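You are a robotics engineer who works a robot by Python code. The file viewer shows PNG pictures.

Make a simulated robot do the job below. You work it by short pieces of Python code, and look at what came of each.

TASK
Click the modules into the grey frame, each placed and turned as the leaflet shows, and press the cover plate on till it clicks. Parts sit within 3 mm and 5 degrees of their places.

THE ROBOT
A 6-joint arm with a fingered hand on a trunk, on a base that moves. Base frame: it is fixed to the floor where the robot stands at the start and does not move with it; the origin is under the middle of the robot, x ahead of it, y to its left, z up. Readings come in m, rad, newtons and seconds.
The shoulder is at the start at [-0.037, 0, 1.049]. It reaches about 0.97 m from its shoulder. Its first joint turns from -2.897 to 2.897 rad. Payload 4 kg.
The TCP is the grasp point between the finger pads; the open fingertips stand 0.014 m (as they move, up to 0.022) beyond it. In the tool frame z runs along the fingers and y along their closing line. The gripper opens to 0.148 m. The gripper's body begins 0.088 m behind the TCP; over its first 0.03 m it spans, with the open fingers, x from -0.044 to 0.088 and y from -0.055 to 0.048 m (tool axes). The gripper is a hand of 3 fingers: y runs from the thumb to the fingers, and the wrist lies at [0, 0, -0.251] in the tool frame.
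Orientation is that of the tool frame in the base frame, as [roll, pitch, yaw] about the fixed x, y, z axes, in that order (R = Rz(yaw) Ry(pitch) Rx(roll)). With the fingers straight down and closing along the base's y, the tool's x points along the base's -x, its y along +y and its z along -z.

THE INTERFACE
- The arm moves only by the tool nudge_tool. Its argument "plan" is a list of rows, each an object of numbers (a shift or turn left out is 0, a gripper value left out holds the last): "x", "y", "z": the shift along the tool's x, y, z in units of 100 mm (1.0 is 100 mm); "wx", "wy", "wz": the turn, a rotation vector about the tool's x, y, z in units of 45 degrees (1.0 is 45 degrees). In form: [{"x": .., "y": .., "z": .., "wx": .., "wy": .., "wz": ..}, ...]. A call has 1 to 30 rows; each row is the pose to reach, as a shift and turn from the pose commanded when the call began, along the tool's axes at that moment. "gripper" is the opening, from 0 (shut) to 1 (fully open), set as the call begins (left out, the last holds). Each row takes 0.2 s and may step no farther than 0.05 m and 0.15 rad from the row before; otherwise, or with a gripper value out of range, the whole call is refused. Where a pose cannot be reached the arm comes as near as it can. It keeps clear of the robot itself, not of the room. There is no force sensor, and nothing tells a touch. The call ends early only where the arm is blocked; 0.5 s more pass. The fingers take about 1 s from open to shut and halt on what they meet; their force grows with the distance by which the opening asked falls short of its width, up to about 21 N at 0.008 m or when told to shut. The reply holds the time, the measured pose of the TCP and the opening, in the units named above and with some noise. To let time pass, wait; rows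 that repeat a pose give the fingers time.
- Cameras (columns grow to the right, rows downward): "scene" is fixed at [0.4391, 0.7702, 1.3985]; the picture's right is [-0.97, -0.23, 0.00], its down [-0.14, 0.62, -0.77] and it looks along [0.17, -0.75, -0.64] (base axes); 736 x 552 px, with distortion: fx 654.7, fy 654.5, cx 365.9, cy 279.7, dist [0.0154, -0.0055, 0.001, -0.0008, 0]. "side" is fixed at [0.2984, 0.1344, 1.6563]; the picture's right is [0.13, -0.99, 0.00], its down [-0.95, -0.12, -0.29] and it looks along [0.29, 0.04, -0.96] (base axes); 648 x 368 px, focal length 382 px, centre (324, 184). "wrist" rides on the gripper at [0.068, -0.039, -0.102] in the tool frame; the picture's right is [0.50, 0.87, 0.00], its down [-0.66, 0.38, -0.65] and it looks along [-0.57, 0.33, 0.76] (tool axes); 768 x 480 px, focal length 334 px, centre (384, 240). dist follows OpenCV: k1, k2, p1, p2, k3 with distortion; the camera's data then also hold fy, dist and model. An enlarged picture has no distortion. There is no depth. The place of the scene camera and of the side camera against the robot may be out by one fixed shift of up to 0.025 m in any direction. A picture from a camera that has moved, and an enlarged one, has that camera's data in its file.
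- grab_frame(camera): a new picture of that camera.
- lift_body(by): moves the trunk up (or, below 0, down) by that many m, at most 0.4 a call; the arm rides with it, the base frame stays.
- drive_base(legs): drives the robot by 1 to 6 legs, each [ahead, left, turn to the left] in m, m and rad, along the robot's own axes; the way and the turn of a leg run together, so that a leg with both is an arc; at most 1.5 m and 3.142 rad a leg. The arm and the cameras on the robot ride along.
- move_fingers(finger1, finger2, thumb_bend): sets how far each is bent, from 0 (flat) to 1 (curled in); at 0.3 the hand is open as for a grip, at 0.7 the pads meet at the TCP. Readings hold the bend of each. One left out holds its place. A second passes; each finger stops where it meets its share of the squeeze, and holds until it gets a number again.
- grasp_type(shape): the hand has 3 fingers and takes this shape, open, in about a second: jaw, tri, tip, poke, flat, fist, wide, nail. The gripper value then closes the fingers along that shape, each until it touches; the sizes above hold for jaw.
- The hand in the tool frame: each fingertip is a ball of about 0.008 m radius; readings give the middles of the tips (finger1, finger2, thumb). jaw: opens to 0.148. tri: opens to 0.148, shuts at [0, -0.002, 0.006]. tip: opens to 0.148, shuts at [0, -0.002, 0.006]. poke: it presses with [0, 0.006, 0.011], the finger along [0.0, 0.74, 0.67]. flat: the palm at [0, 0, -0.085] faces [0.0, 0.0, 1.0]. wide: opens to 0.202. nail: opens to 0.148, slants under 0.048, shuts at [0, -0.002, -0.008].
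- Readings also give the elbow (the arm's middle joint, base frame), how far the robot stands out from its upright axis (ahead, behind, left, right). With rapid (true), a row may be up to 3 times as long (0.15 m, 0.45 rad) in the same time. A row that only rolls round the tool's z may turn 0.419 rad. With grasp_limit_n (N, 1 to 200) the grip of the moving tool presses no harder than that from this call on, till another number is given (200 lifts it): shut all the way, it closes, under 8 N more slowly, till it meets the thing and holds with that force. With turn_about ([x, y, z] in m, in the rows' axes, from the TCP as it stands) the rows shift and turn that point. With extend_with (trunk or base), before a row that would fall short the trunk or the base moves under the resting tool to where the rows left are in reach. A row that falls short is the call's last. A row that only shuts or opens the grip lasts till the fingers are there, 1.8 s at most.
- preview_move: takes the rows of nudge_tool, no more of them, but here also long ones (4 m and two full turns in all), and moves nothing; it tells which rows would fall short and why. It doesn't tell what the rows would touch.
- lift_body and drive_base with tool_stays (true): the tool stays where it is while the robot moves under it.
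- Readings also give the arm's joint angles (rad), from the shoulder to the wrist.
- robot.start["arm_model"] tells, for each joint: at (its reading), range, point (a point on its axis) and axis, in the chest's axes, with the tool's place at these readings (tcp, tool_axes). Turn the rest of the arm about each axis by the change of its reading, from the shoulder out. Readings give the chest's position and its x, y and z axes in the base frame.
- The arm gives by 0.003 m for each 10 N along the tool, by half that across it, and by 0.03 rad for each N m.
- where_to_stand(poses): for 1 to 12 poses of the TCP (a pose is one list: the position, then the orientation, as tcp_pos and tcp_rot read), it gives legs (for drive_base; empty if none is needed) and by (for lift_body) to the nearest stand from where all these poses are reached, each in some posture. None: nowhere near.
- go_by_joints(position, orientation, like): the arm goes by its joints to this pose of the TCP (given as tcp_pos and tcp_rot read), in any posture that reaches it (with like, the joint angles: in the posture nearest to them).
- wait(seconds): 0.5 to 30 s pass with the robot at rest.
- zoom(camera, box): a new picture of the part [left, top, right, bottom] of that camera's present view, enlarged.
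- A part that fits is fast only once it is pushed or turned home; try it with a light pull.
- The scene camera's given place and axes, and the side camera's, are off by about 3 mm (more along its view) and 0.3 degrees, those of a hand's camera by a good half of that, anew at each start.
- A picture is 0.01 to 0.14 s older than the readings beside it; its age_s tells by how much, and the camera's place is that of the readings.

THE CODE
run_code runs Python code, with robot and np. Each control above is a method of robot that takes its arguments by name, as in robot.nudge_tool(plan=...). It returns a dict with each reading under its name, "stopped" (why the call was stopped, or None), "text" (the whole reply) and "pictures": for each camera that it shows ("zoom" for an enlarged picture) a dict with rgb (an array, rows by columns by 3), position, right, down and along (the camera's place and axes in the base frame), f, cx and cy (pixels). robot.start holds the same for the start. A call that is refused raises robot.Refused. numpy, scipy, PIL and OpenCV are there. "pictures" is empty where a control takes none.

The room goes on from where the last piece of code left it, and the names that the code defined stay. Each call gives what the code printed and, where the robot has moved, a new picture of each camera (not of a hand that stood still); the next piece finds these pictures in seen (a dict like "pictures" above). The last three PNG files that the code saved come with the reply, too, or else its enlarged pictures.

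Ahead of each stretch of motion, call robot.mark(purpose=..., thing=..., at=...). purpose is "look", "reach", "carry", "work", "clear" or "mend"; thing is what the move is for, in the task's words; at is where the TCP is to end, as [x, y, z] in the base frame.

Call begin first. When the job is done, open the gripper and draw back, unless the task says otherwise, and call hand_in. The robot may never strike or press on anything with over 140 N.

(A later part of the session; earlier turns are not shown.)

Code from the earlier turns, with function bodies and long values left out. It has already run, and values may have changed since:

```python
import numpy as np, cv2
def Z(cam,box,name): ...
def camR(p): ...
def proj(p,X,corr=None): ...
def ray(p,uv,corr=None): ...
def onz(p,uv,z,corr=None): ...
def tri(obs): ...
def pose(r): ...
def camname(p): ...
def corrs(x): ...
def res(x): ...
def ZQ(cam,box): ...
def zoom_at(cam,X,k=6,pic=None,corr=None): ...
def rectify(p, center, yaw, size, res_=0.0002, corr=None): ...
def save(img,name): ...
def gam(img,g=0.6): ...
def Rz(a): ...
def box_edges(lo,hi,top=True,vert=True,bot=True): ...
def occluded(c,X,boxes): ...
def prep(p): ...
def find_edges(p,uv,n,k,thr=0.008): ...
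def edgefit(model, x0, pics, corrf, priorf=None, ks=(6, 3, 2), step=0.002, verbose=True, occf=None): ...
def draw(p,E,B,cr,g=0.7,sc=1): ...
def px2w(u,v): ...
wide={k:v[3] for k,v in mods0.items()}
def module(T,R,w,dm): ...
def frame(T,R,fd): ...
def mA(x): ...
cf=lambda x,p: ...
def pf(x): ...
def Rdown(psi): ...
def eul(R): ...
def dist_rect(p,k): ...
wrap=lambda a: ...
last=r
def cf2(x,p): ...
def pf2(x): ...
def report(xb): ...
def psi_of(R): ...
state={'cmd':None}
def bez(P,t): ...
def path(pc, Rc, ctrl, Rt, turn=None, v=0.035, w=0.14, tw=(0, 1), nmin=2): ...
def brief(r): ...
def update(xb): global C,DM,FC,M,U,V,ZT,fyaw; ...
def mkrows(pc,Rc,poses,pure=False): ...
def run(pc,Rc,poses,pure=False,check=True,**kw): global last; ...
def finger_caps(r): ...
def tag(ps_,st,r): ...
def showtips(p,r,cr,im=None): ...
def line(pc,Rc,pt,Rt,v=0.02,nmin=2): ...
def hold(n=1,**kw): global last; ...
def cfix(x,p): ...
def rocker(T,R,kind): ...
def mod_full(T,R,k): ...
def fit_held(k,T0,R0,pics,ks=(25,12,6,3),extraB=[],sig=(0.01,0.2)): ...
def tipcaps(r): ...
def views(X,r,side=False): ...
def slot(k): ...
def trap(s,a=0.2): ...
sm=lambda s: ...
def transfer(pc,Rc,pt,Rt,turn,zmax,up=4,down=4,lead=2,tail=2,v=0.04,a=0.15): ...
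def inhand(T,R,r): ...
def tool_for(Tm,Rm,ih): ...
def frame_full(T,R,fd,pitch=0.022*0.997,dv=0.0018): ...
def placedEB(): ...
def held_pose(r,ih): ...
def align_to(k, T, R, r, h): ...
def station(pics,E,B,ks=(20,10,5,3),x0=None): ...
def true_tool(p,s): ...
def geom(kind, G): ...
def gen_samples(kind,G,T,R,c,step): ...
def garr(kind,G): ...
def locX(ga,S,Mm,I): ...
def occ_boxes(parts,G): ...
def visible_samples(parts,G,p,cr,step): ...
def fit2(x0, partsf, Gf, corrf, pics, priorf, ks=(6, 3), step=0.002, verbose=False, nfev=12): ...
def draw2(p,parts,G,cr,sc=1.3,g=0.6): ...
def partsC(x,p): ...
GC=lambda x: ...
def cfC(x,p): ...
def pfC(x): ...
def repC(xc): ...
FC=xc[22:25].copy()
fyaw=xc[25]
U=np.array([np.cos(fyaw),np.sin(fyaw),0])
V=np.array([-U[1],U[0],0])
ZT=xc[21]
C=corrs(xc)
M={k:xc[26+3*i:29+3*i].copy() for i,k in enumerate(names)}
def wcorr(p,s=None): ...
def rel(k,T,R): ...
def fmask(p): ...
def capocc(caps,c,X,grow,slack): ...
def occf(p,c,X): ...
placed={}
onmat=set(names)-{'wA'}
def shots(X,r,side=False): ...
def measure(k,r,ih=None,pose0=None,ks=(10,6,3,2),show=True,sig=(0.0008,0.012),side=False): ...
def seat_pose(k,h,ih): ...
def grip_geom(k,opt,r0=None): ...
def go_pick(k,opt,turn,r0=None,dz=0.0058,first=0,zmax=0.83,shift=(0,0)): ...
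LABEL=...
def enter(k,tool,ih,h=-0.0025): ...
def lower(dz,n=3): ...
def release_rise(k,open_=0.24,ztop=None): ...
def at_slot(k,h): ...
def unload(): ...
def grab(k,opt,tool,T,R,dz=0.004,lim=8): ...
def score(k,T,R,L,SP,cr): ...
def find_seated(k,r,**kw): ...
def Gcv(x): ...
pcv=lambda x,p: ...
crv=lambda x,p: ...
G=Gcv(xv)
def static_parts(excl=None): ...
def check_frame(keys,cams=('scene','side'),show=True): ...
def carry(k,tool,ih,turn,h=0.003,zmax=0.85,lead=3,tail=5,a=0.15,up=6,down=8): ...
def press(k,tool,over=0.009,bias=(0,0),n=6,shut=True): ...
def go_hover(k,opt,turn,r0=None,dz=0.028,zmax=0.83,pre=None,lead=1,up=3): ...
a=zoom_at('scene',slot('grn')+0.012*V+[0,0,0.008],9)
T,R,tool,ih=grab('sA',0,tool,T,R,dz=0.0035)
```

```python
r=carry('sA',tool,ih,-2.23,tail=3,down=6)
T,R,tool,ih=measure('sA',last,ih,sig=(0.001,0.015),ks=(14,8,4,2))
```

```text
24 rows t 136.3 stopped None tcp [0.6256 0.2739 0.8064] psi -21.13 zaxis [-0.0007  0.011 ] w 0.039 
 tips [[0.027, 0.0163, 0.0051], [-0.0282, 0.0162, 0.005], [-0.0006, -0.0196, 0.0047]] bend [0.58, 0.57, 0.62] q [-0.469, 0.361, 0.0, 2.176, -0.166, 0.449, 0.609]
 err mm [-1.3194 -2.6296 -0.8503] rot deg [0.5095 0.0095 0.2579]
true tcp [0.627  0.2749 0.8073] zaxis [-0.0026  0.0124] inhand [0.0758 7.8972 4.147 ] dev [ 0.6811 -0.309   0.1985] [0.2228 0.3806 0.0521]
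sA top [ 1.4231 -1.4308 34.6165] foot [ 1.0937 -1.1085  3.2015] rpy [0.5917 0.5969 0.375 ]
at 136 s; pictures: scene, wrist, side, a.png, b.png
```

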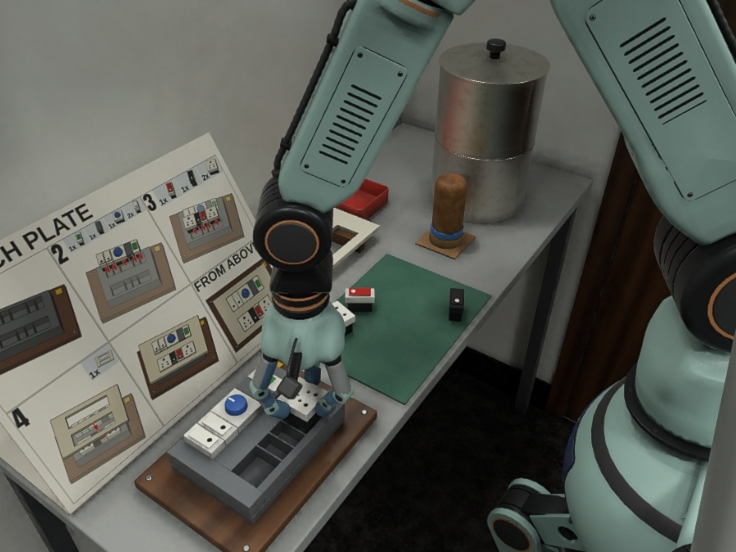

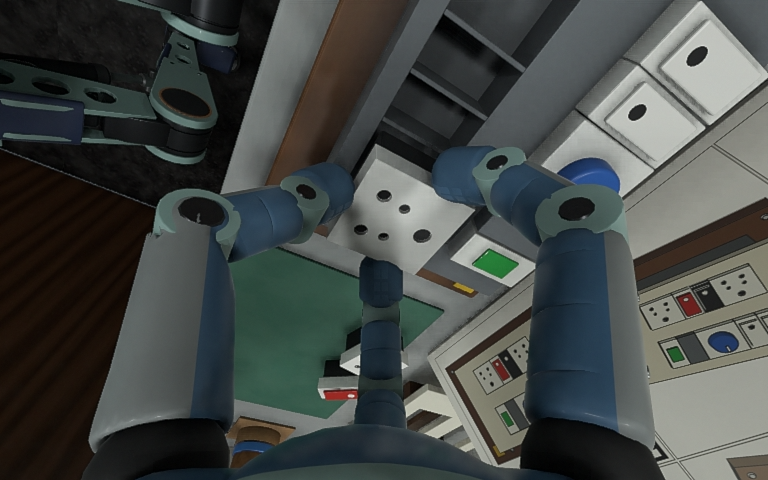

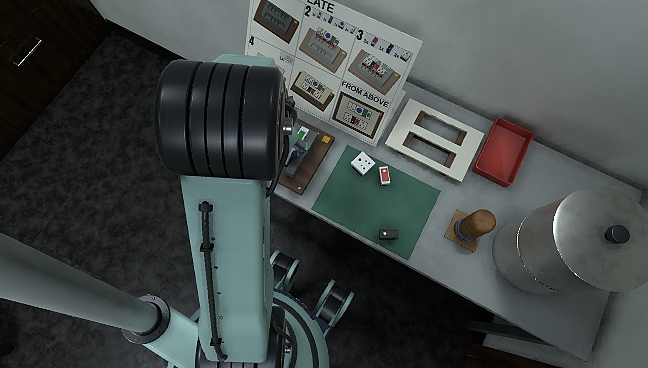

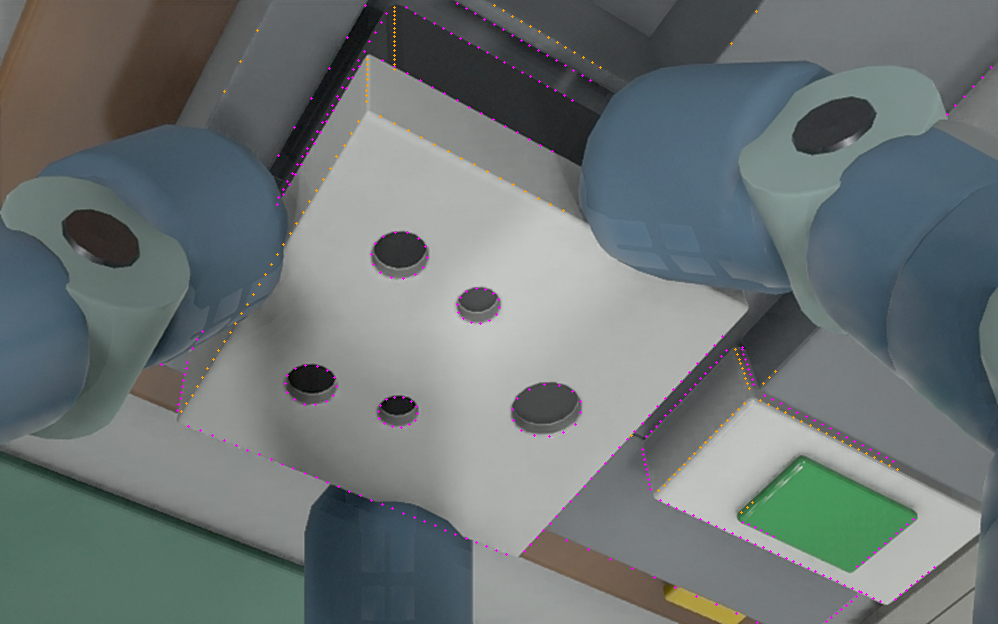

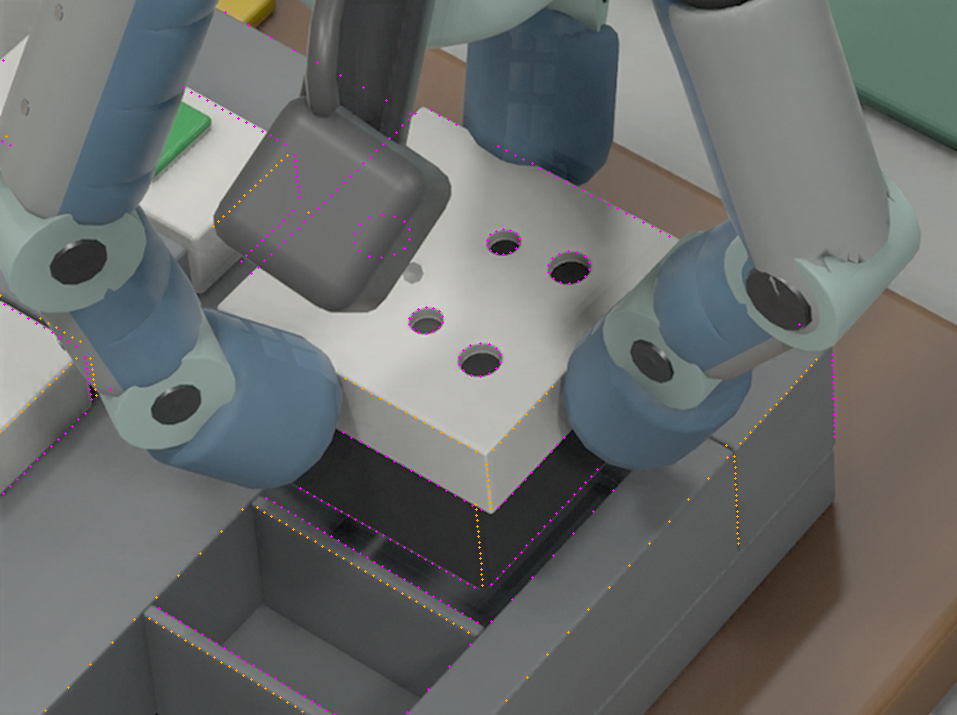

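```python
r=enter('sA',tool,ih,h=-0.0035)
T,R,tool,ih2=measure('sA',last,ih,sig=(0.0004,0.008),ks=(8,4,2),show=False)
foot=(Rz(fyaw).T@(T+R@[0,0,-G['H']]-slot('sA')))
if foot[2]<-0.002 and np.linalg.norm(ih2[0]-ih[0])<0.0008:
    ih=ih2; pt,Rt=seat_pose('sA',-0.014,ih)
    r=run(*tool,[(tool[0]+(pt-tool[0])*s,Rt) for s in (0.3,0.65,1)])
    T,R,tool,ih2=measure('sA',last,ih,sig=(0.001,0.015),ks=(12,8,4,2)); print('lag',tool[0]-pt)
```

```text
4 rows t 137.5 stopped None tcp [0.6241 0.2763 0.8017] psi -21.36 zaxis [ 0.0028 -0.0054] w 0.0389 
 tips [[0.027, 0.0163, 0.0051], [-0.0282, 0.0162, 0.005], [-0.0006, -0.0196, 0.0047]] bend [0.58, 0.57, 0.62] q [-0.482, 0.379, 0.0, 2.18, -0.213, 0.429, 0.672]
 err mm [-2.1089 -0.5711  1.1408] rot deg [-0.2513  0.0352  0.0468]
true tcp [0.6259 0.2771 0.8005] zaxis [ 0.0031 -0.0015] inhand [0.2193 7.8474 4.0651] dev [-0.2745  0.2593  0.3085] [-0.117   0.3144  0.1223]
sA top [-0.3918  0.2841 27.9311] foot [-0.5013  0.1192 -3.4867] rpy [-0.3007  0.1998  0.0338]
3 rows t 138.4 stopped None tcp [0.6246 0.277  0.7901] psi -21.99 zaxis [ 0.0089 -0.0036] w 0.0386 
 tips [[0.027, 0.0163, 0.0051], [-0.0282, 0.0162, 0.005], [-0.0006, -0.0196, 0.0047]] bend [0.58, 0.57, 0.62] q [-0.48, 0.4, 0.0, 2.185, -0.225, 0.396, 0.693]
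 err mm [-1.5919  0.2715  0.1494] rot deg [-0.326  -0.0388 -0.4132]
true tcp [0.6263 0.2771 0.7911] zaxis [0.007  0.0066] inhand [0.1874 7.745  4.1722] dev [-0.3023  0.0475  0.3076] [ 0.1709  0.0747 -0.0602]
sA top [-0.1824  0.3447 18.4218] foot [ -0.089    0.3789 -12.9965] rpy [ 0.064  -0.1696 -0.519 ]
lag [0.0001 0.0004 0.0011]
at 138 s; pictures: scene, wrist, side, a.png, b.png
```

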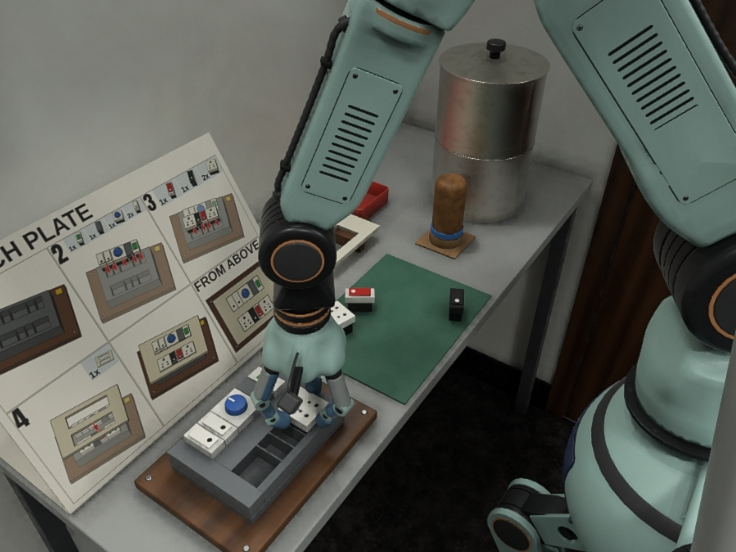

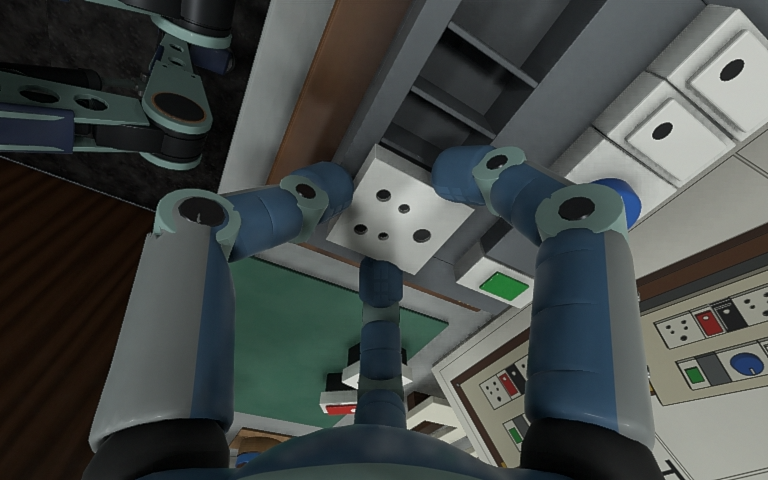

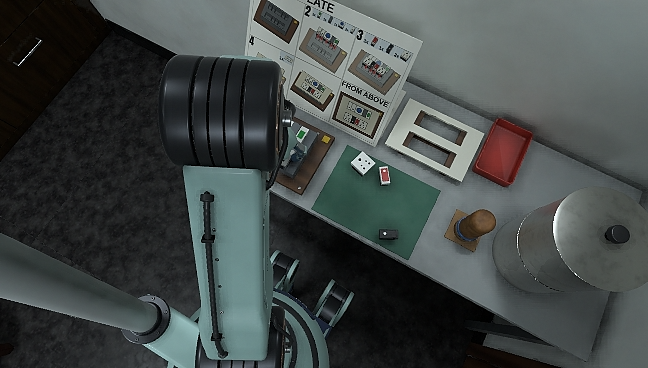

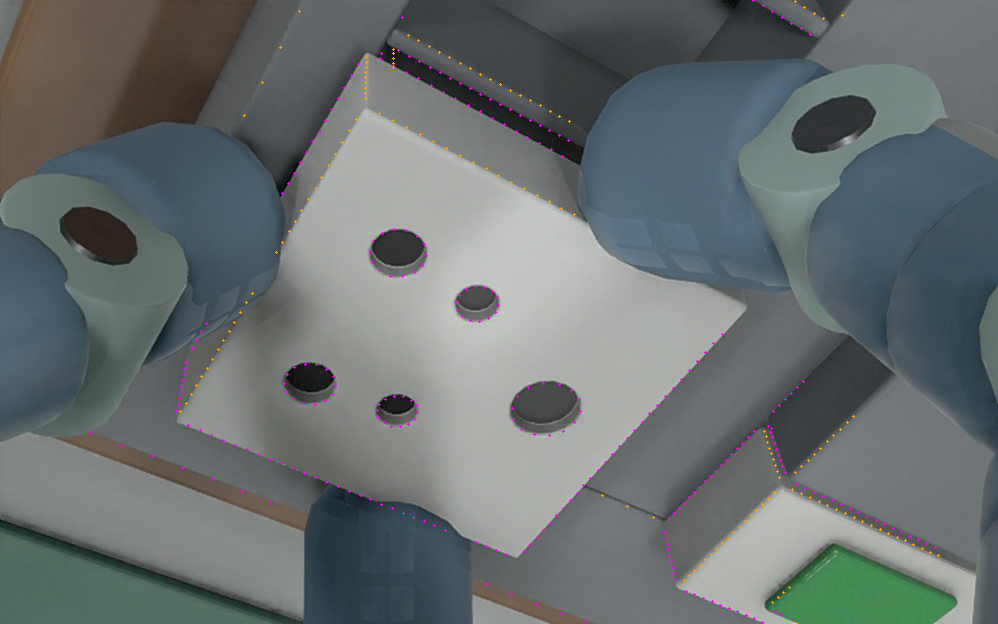

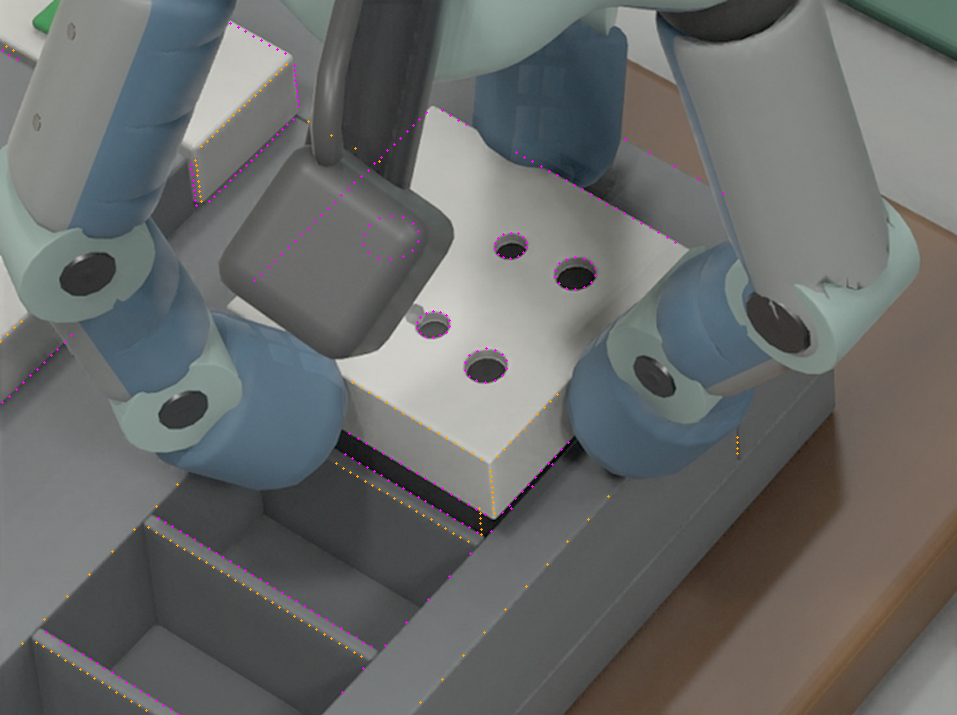

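```python
r=release_rise('sA',open_=0.36,ztop=FC[2]+0.0185)
T,R,tool,_=find_seated('sA',last,show=False)
T,R,tool,_=press('sA',tool,n=4)
```

```text
5 rows t 140.3 stopped None tcp [0.6311 0.2746 0.8087] psi -22.05 zaxis [-0.     -0.0043] w 0.0532 
 tips [[0.0304, 0.0169, 0.0063], [-0.0295, 0.0168, 0.0058], [0.0006, -0.0349, 0.0055]] bend [0.56, 0.56, 0.56] q [-0.476, 0.368, 0.0, 2.155, -0.195, 0.464, 0.656]
 err mm [-2.5032  0.5448  0.1779] rot deg [-0.2467  0.0004 -0.468 ]
best h 0.012799999999999999 [0.67 0.91 0.71 0.43 0.17 0.12 0.1  0.13 0.08 0.11 0.09 0.15 0.25 0.24 0.19 0.18 0.13 0.13 0.19 0.11 0.13]
true tcp [0.6337 0.2751 0.8089] zaxis [ 0.0026 -0.0024] inhand [-0.5641 -0.13   26.7623] dev [-0.1646  0.4984  0.7811] [-0.404  -0.2498  0.0324]
sA top [-0.335   0.4041 13.5811] foot [ -0.1266   0.2478 -17.8362] rpy [-0.2852 -0.3798  0.0334]
t 142.6 stopped None tcp [0.631  0.2747 0.8087] psi -22.05 zaxis [-0.     -0.0043] w 0.0 
 tips [[0.0075, 0.0048, 0.0083], [-0.0076, 0.0046, 0.0072], [0.0005, -0.006, 0.0075]] bend [0.69, 0.69, 0.7] q [-0.478, 0.368, 0.0, 2.155, -0.195, 0.463, 0.658]
5 rows t 143.9 stopped None tcp [0.6323 0.2721 0.7961] psi -21.93 zaxis [ 0.0096 -0.0017] w 0.0 
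 tips [[0.0053, 0.0039, 0.006], [-0.0054, 0.004, 0.0057], [-0.0004, -0.0036, 0.0046]] bend [0.71, 0.7, 0.7] q [-0.466, 0.398, 0.0, 2.155, -0.201, 0.428, 0.654]
 err mm [-1.3032 -1.9552  8.3144] rot deg [-0.0992 -0.5526  0.0498]
true tcp [0.6345 0.2727 0.7967] zaxis [ 0.0082 -0.0002] inhand [ 1.0089 -1.5822 16.0503] dev [-0.0586  0.1254  0.3308] [-0.3177 -0.1742  0.0163]
sA top [-0.1003  0.0954 12.0943] foot [  0.0521  -0.032  -19.3235] rpy [-0.2324 -0.278   0.0168]
at 144 s; pictures: scene, wrist, side, a.png, b.png
```

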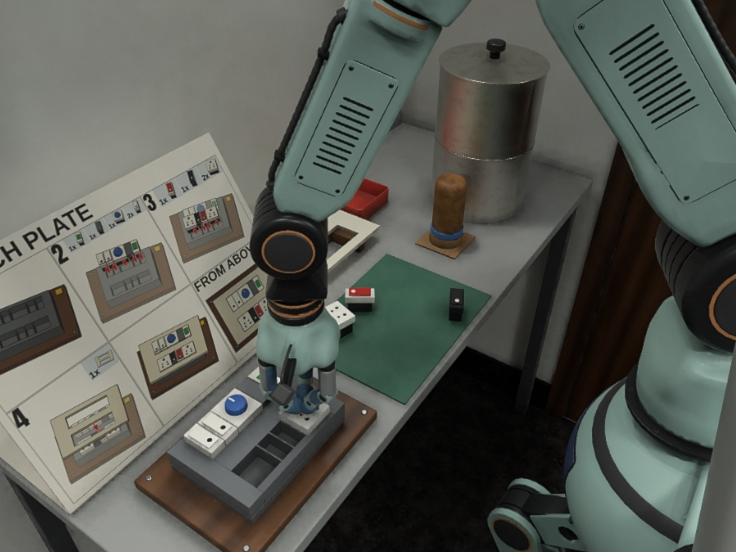

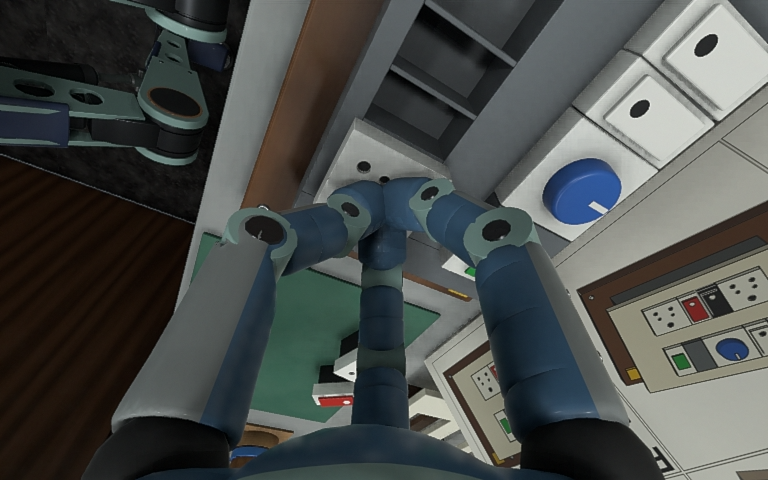

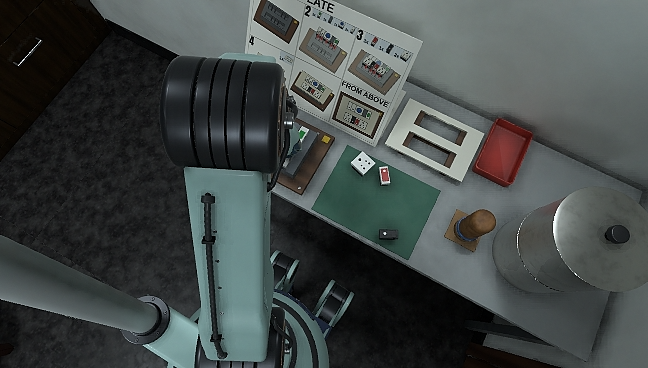

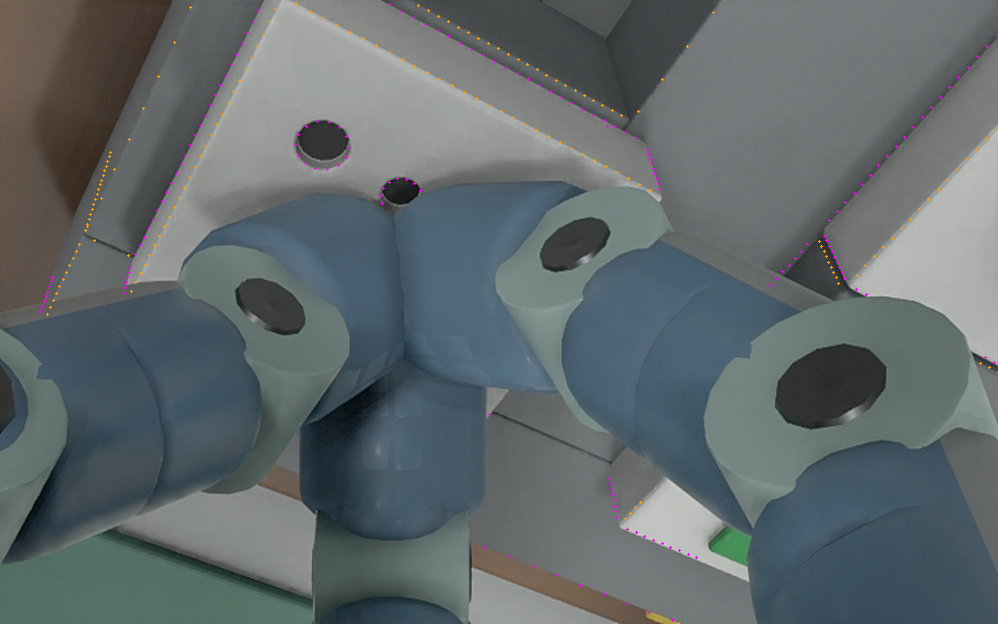

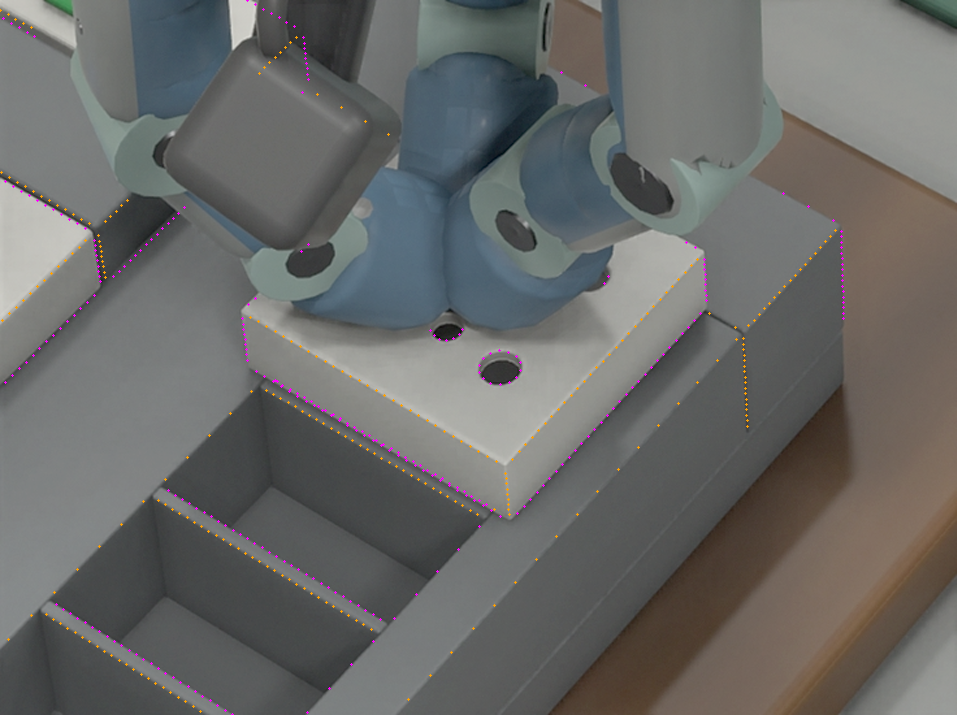

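```python
placed['sA']=at_slot('sA',G['hh']+0.0002)
print(grip_geom('red',2))
def unload(d=0.015):
    pc,Rc=state['cmd']; robot.mark(purpose='clear',thing='pressed module',at=[float(v) for v in pc+[0,0,d]])
    return run(pc,Rc,[(pc+[0,0,d],Rc)])
r=unload()
r=go_hover('red',2,0.6)
T,R,tool,ih=measure('red',last,pose0=(np.r_[M['red'][:2],ZT],Rz(M['red'][2])))
```

```text
(np.float64(6.5127749518496225), array([0.6162, 0.0153]), 0.222972972972973, {'sB': 6.3})
1 rows t 144.6 stopped None tcp [0.6316 0.2721 0.8024] psi -21.93 zaxis [ 0.0044 -0.0039] w 0.0 
 tips [[0.0048, 0.0039, 0.0057], [-0.0054, 0.004, 0.0057], [-0.0004, -0.0036, 0.0046]] bend [0.7, 0.7, 0.7] q [-0.468, 0.38, 0.0, 2.161, -0.199, 0.447, 0.653]
 err mm [-2.0032 -1.9552 -0.3856] rot deg [-0.2261 -0.2543  0.0507]
{'sB': 6.3} 0.222972972972973
11 rows t 147.1 stopped None tcp [0.6165 0.016  0.782 ] psi 13.36 zaxis [0.0003 0.0011] w 0.0327 
 tips [[0.0208, 0.012, 0.006], [-0.0207, 0.012, 0.006], [0.0002, -0.0253, 0.0056]] bend [0.61, 0.61, 0.61] q [0.145, 0.473, 0.0, 2.014, 0.056, 0.475, -0.796]
 err mm [ 0.343   0.7315 -0.4653] rot deg [ 0.0636 -0.0199  0.2071]
true tcp [0.6179 0.0158 0.7826] zaxis [-0.0013  0.0014] inhand [-0.0935  7.7034 27.9181] dev [-0.0378  0.1281  0.1771] [-0.127   0.4192 -0.2439]
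red top [  85.8552 -274.8413  -13.8797] foot [  85.6662 -274.9896  -45.2972] rpy [   0.0292   -0.4371 -145.7058]
at 147 s; pictures: scene, wrist, side, a.png, b.png
```

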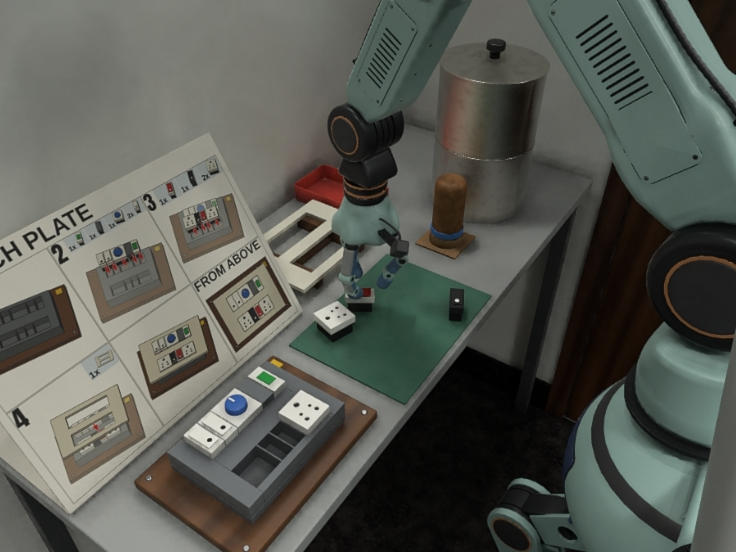

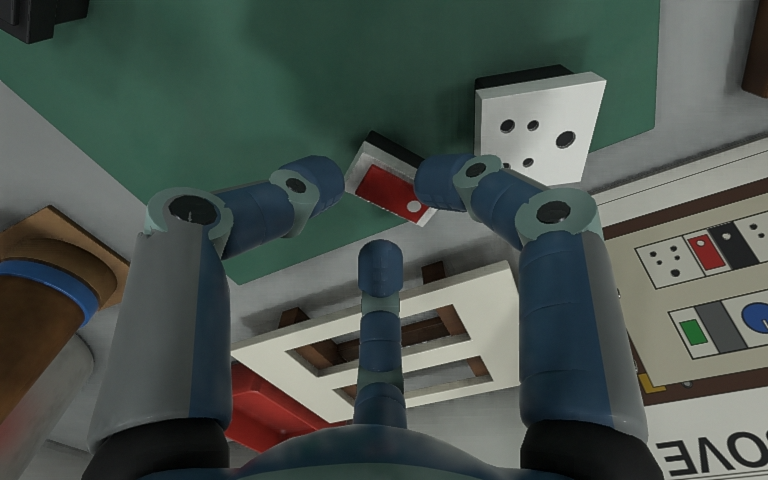

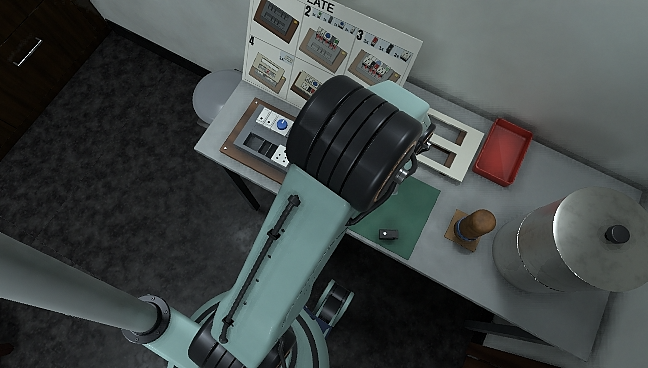

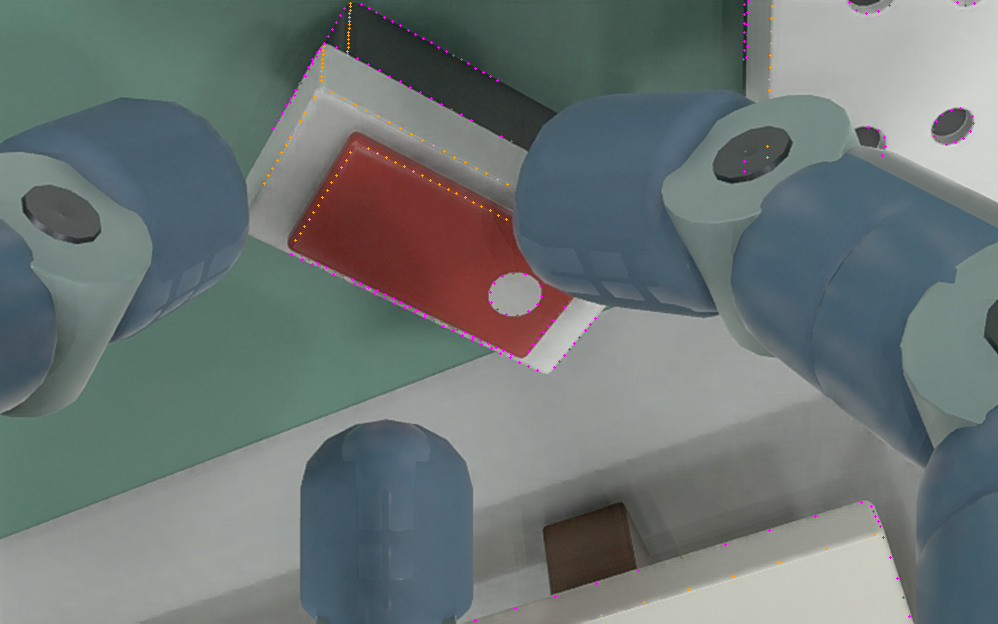

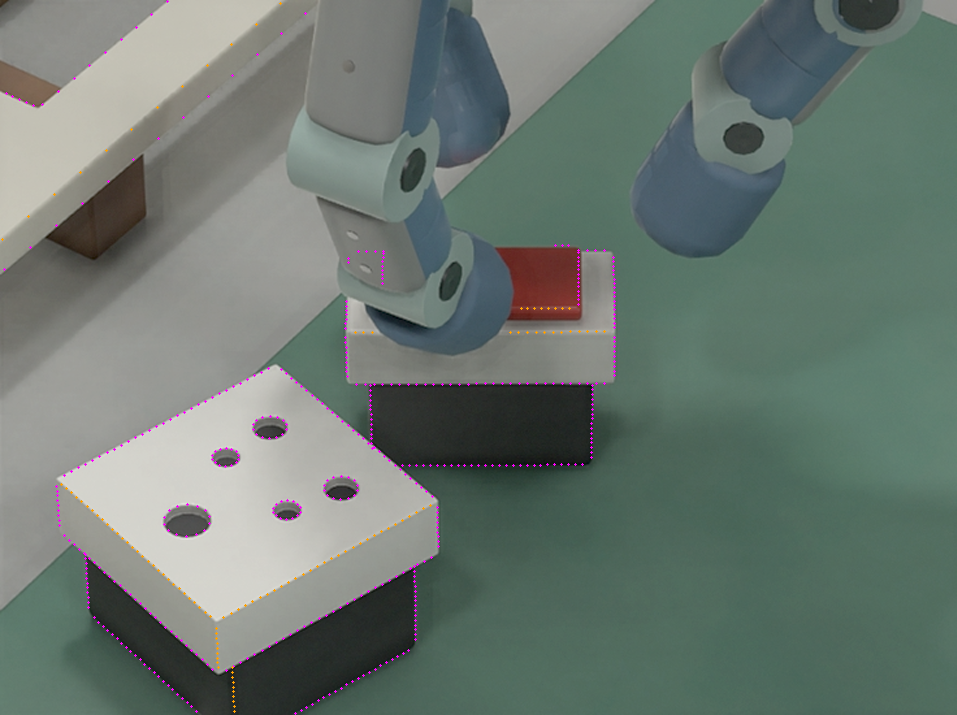

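```python
T,R,tool,ih=grab('red',2,tool,T,R,dz=0.004)
```

```text
4 rows t 148.3 stopped None tcp [0.6138 0.0142 0.7575] psi 13.25 zaxis [ 0.0008 -0.0008] w 0.0327 
 tips [[0.0208, 0.012, 0.006], [-0.0207, 0.012, 0.006], [0.0002, -0.0253, 0.0056]] bend [0.61, 0.61, 0.61] q [0.148, 0.529, 0.0, 2.014, 0.061, 0.421, -0.803]
 err mm [-2.3101 -1.2359 -0.9653] rot deg [-0.0481 -0.046   0.3365]
t 149.6 stopped None tcp [0.6139 0.0142 0.7576] psi 13.25 zaxis [ 0.0008 -0.0008] w 0.0218 
 tips [[0.017, 0.0086, 0.0059], [-0.0152, 0.0094, 0.0053], [0.0004, -0.0162, 0.0058]] bend [0.64, 0.64, 0.65] q [0.148, 0.529, 0.0, 2.014, 0.061, 0.421, -0.803]
true tcp [0.6157 0.0145 0.7583] zaxis [-0.001  -0.0003] inhand [ 0.2258 11.4628  2.9539] dev [ 0.4486 -0.4551 -0.2759] [-0.2846  0.8042  0.5319]
red top [  87.265  -274.538   -13.1555] foot [  86.7251 -274.9958  -44.566 ] rpy [   0.123    -1.285  -145.1753]
at 150 s; pictures: scene, wrist, side, a.png, b.png
```

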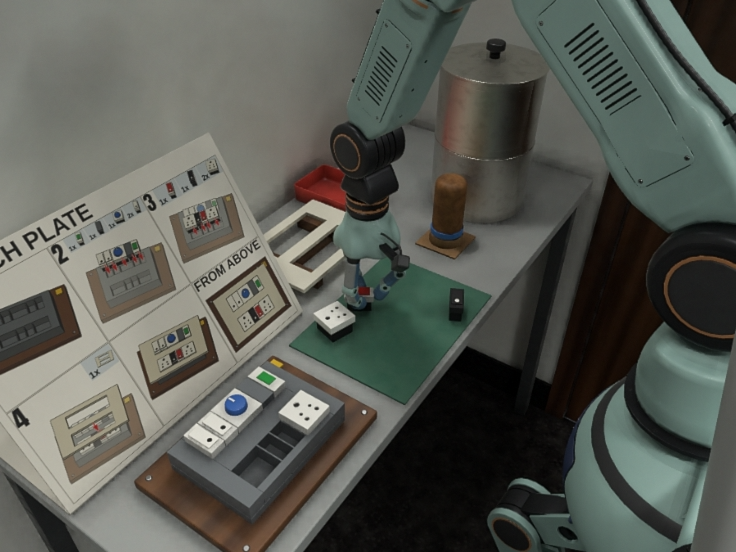

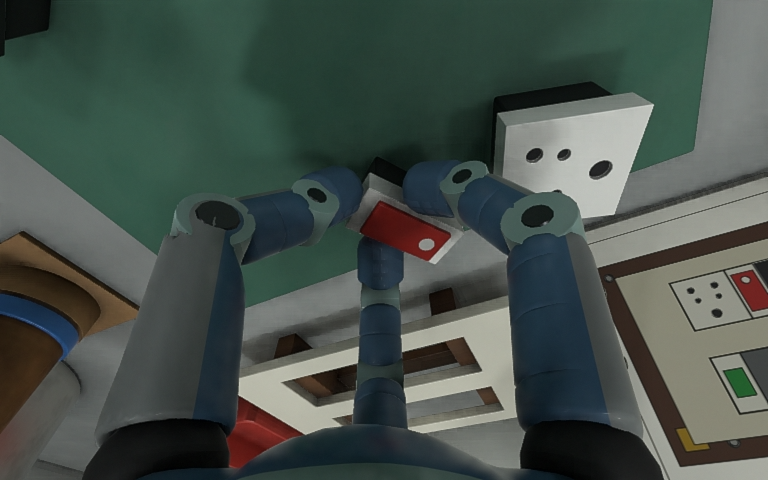

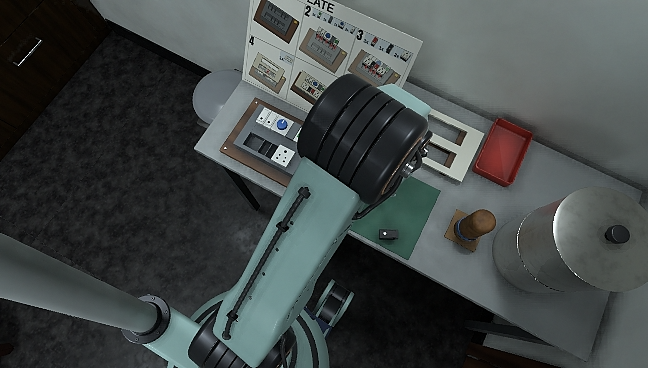

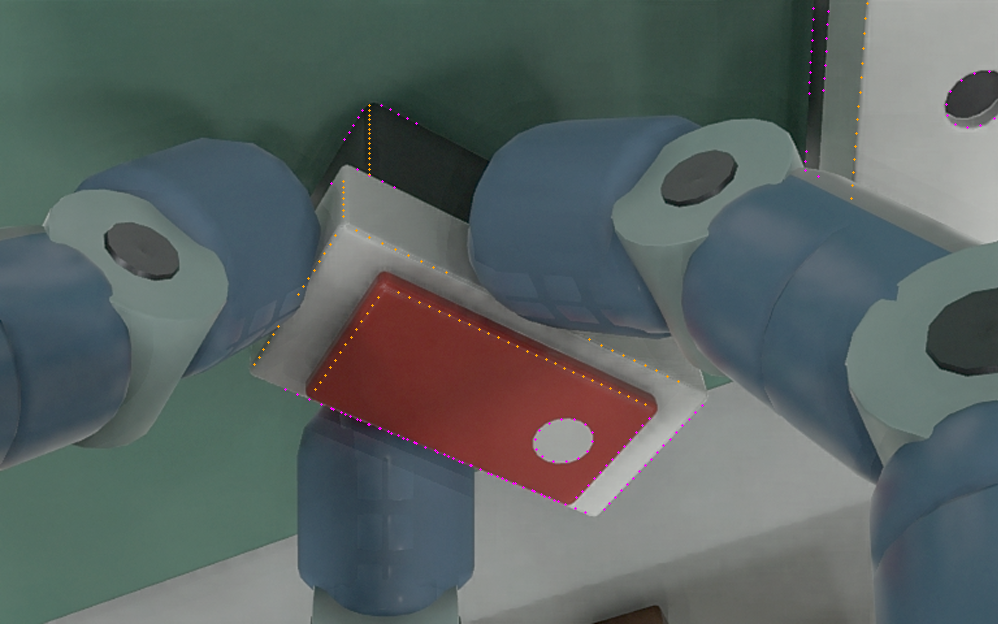

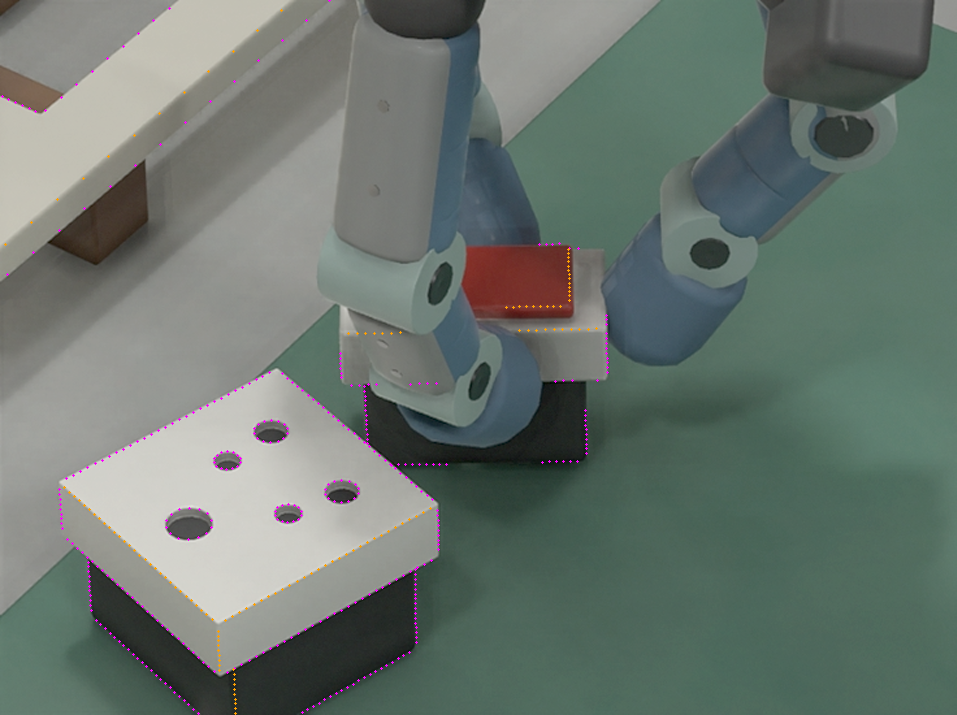

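```python
def carry(k,tool,ih,turn,h=0.003,zmax=0.85,lead=3,tail=5,a=0.15,up=6,down=8,bias=(0,0)):
    onmat.discard(k)
    pt,Rt=seat_pose(k,h,ih); pt=pt+bias[0]*U+bias[1]*V
    robot.mark(purpose='carry',thing=LABEL[k],at=[float(v) for v in pt-[0,0,h+0.005]])
    ps=transfer(*tool,pt,Rt,turn,zmax,up=up,down=down,lead=lead,tail=tail,a=a)
    assert len(ps)<=30,len(ps)
    return run(*tool,ps)
r=carry('red',tool,ih,2.54,tail=4,down=7,bias=(0.0005,0.001))
T,R,tool,ih=measure('red',last,ih,sig=(0.001,0.015),ks=(14,8,4,2))
```

```text
28 rows t 155.7 stopped None tcp [0.6579 0.3007 0.8048] psi 158.04 zaxis [-0.0169  0.0025] w 0.0222 
 tips [[0.0163, 0.0087, 0.0057], [-0.0159, 0.0097, 0.0056], [0.0004, -0.0162, 0.0058]] bend [0.64, 0.64, 0.65] q [-0.524, 0.433, 0.0, 2.046, -0.164, 0.531, -2.471]
 err mm [ 0.6374 -0.7993 -0.8479] rot deg [-0.2022 -0.2161 -0.3221]
true tcp [0.6576 0.301  0.8048] zaxis [-0.0159  0.0021] inhand [ 0.1778 11.6905  2.715 ] dev [-0.0962  0.1283  0.2184] [-0.0381  0.2068  0.3204]
red top [ 0.8158  0.7589 33.7754] foot [0.9657 0.6673 2.3575] rpy [-0.1673 -0.2732  0.0483]
at 156 s; pictures: scene, wrist, side, a.png, b.png
```

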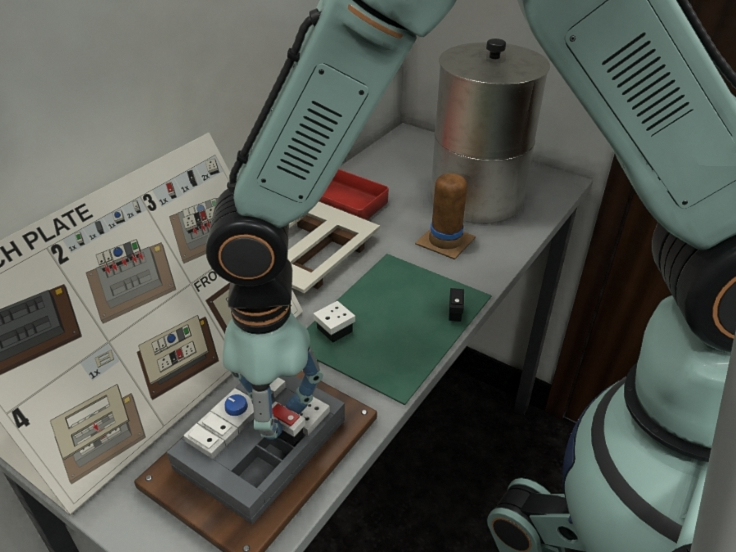

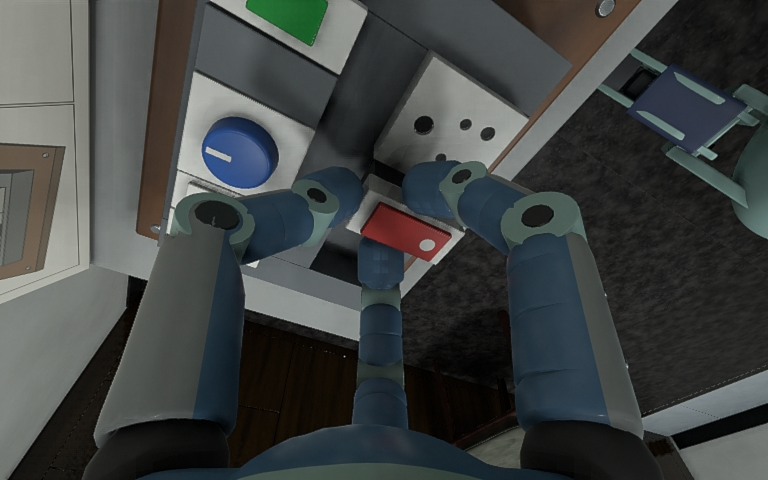

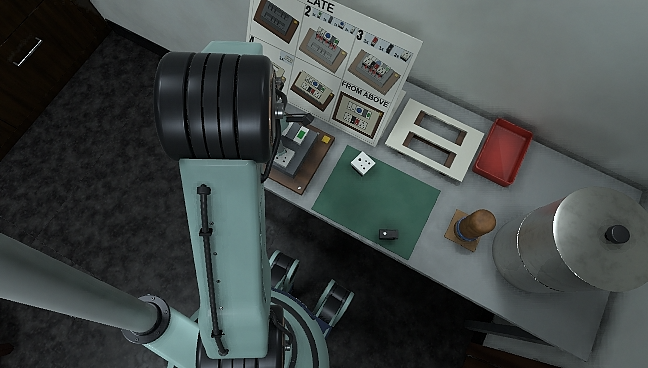

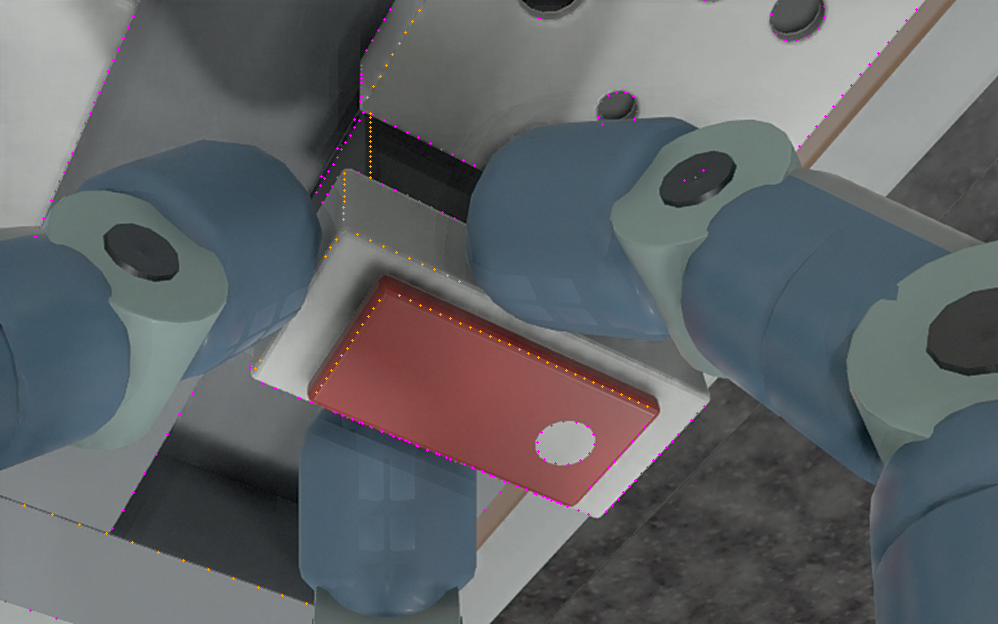

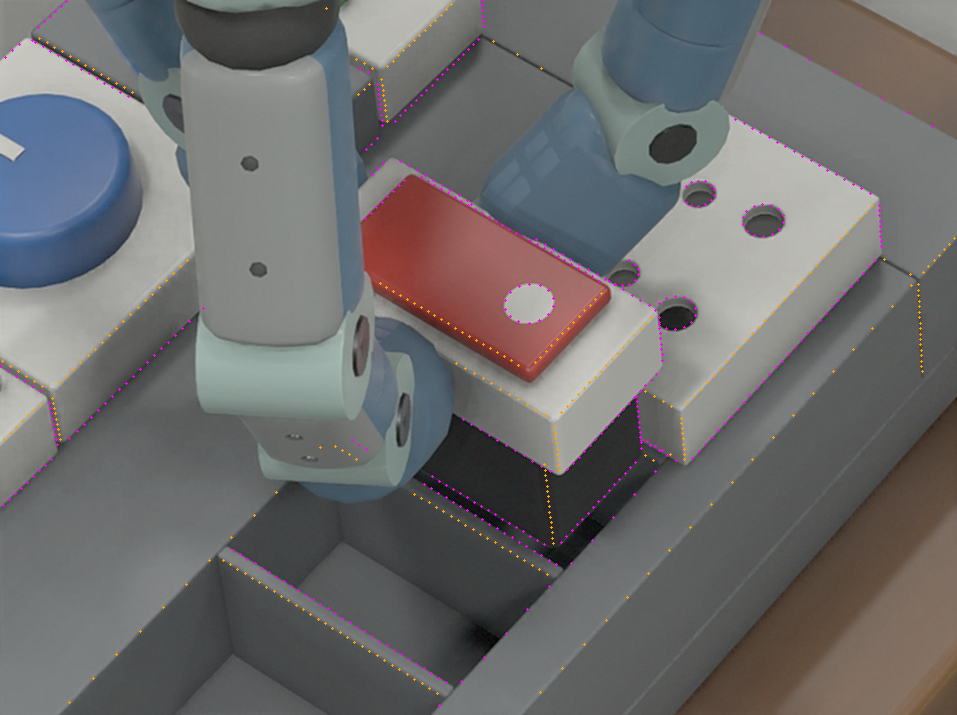

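```python
def entered(k,T,R,ih,ih2):
    foot=(Rz(fyaw).T@(T+R@[0,0,-G['H']]-slot(k))); return foot[2]<-0.0025 and np.linalg.norm(ih2[0]-ih[0])<0.0008
r=enter('red',tool,ih,h=-0.004)
T,R,tool,ih2=measure('red',last,ih,sig=(0.0004,0.008),ks=(8,4,2))
if entered('red',T,R,ih,ih2):
    state['cmd']=tool
    r=release_rise('red',open_=0.22,ztop=T[2]+0.0031)
    T,R,tool,_=find_seated('red',last)
```

```text
4 rows t 156.7 stopped None tcp [0.6559 0.3023 0.8001] psi 158.04 zaxis [-0.0169  0.0025] w 0.0222 
 tips [[0.0163, 0.0087, 0.0057], [-0.0159, 0.0097, 0.0056], [0.0004, -0.0162, 0.0058]] bend [0.64, 0.64, 0.65] q [-0.522, 0.442, 0.0, 2.051, -0.169, 0.517, -2.468]
 err mm [-0.6954  1.737   1.6822] rot deg [-0.231  -0.134  -0.0142]
true tcp [0.6564 0.3007 0.7996] zaxis [-0.0156  0.0019] inhand [ 0.1798 11.7594  2.7047] dev [-0.0186  0.0229 -0.03  ] [0.0139 0.176  0.0782]
red top [-0.2945  0.0896 28.5098] foot [-0.2064 -0.0261 -2.9083] rpy [-0.2112 -0.1603  0.0906]
5 rows t 158.8 stopped None tcp [0.6442 0.3058 0.8232] psi 158.16 zaxis [-0.0082  0.0054] w 0.033 
 tips [[0.0208, 0.0113, 0.0062], [-0.0197, 0.0114, 0.0065], [0.0001, -0.0235, 0.0057]] bend [0.61, 0.62, 0.61] q [-0.539, 0.372, 0.0, 2.093, -0.168, 0.536, -2.454]
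 err mm [-1.4354  1.0166  1.5681] rot deg [0.3111 0.4674 0.0674]
best h 0.02579999999999999 [0.21 0.18 0.19 0.25 0.23 0.16 0.16 0.13 0.16 0.25 0.25 0.23 0.24 0.29 0.39 0.36 0.36 0.31 0.3  0.17 0.25]
true tcp [0.6454 0.3047 0.8221] zaxis [-0.0078  0.0062] inhand [-0.2977 -0.6209 26.3918] dev [0.2361 0.1583 1.3636] [-4.0398 -6.6886  0.2621]
red top [ 0.1621  0.2334 27.1636] foot [ 4.3736 -0.4801 -3.9631] rpy [-1.3487 -7.6974  0.3532]
at 159 s; pictures: scene, wrist, side, a.png, b.png
```

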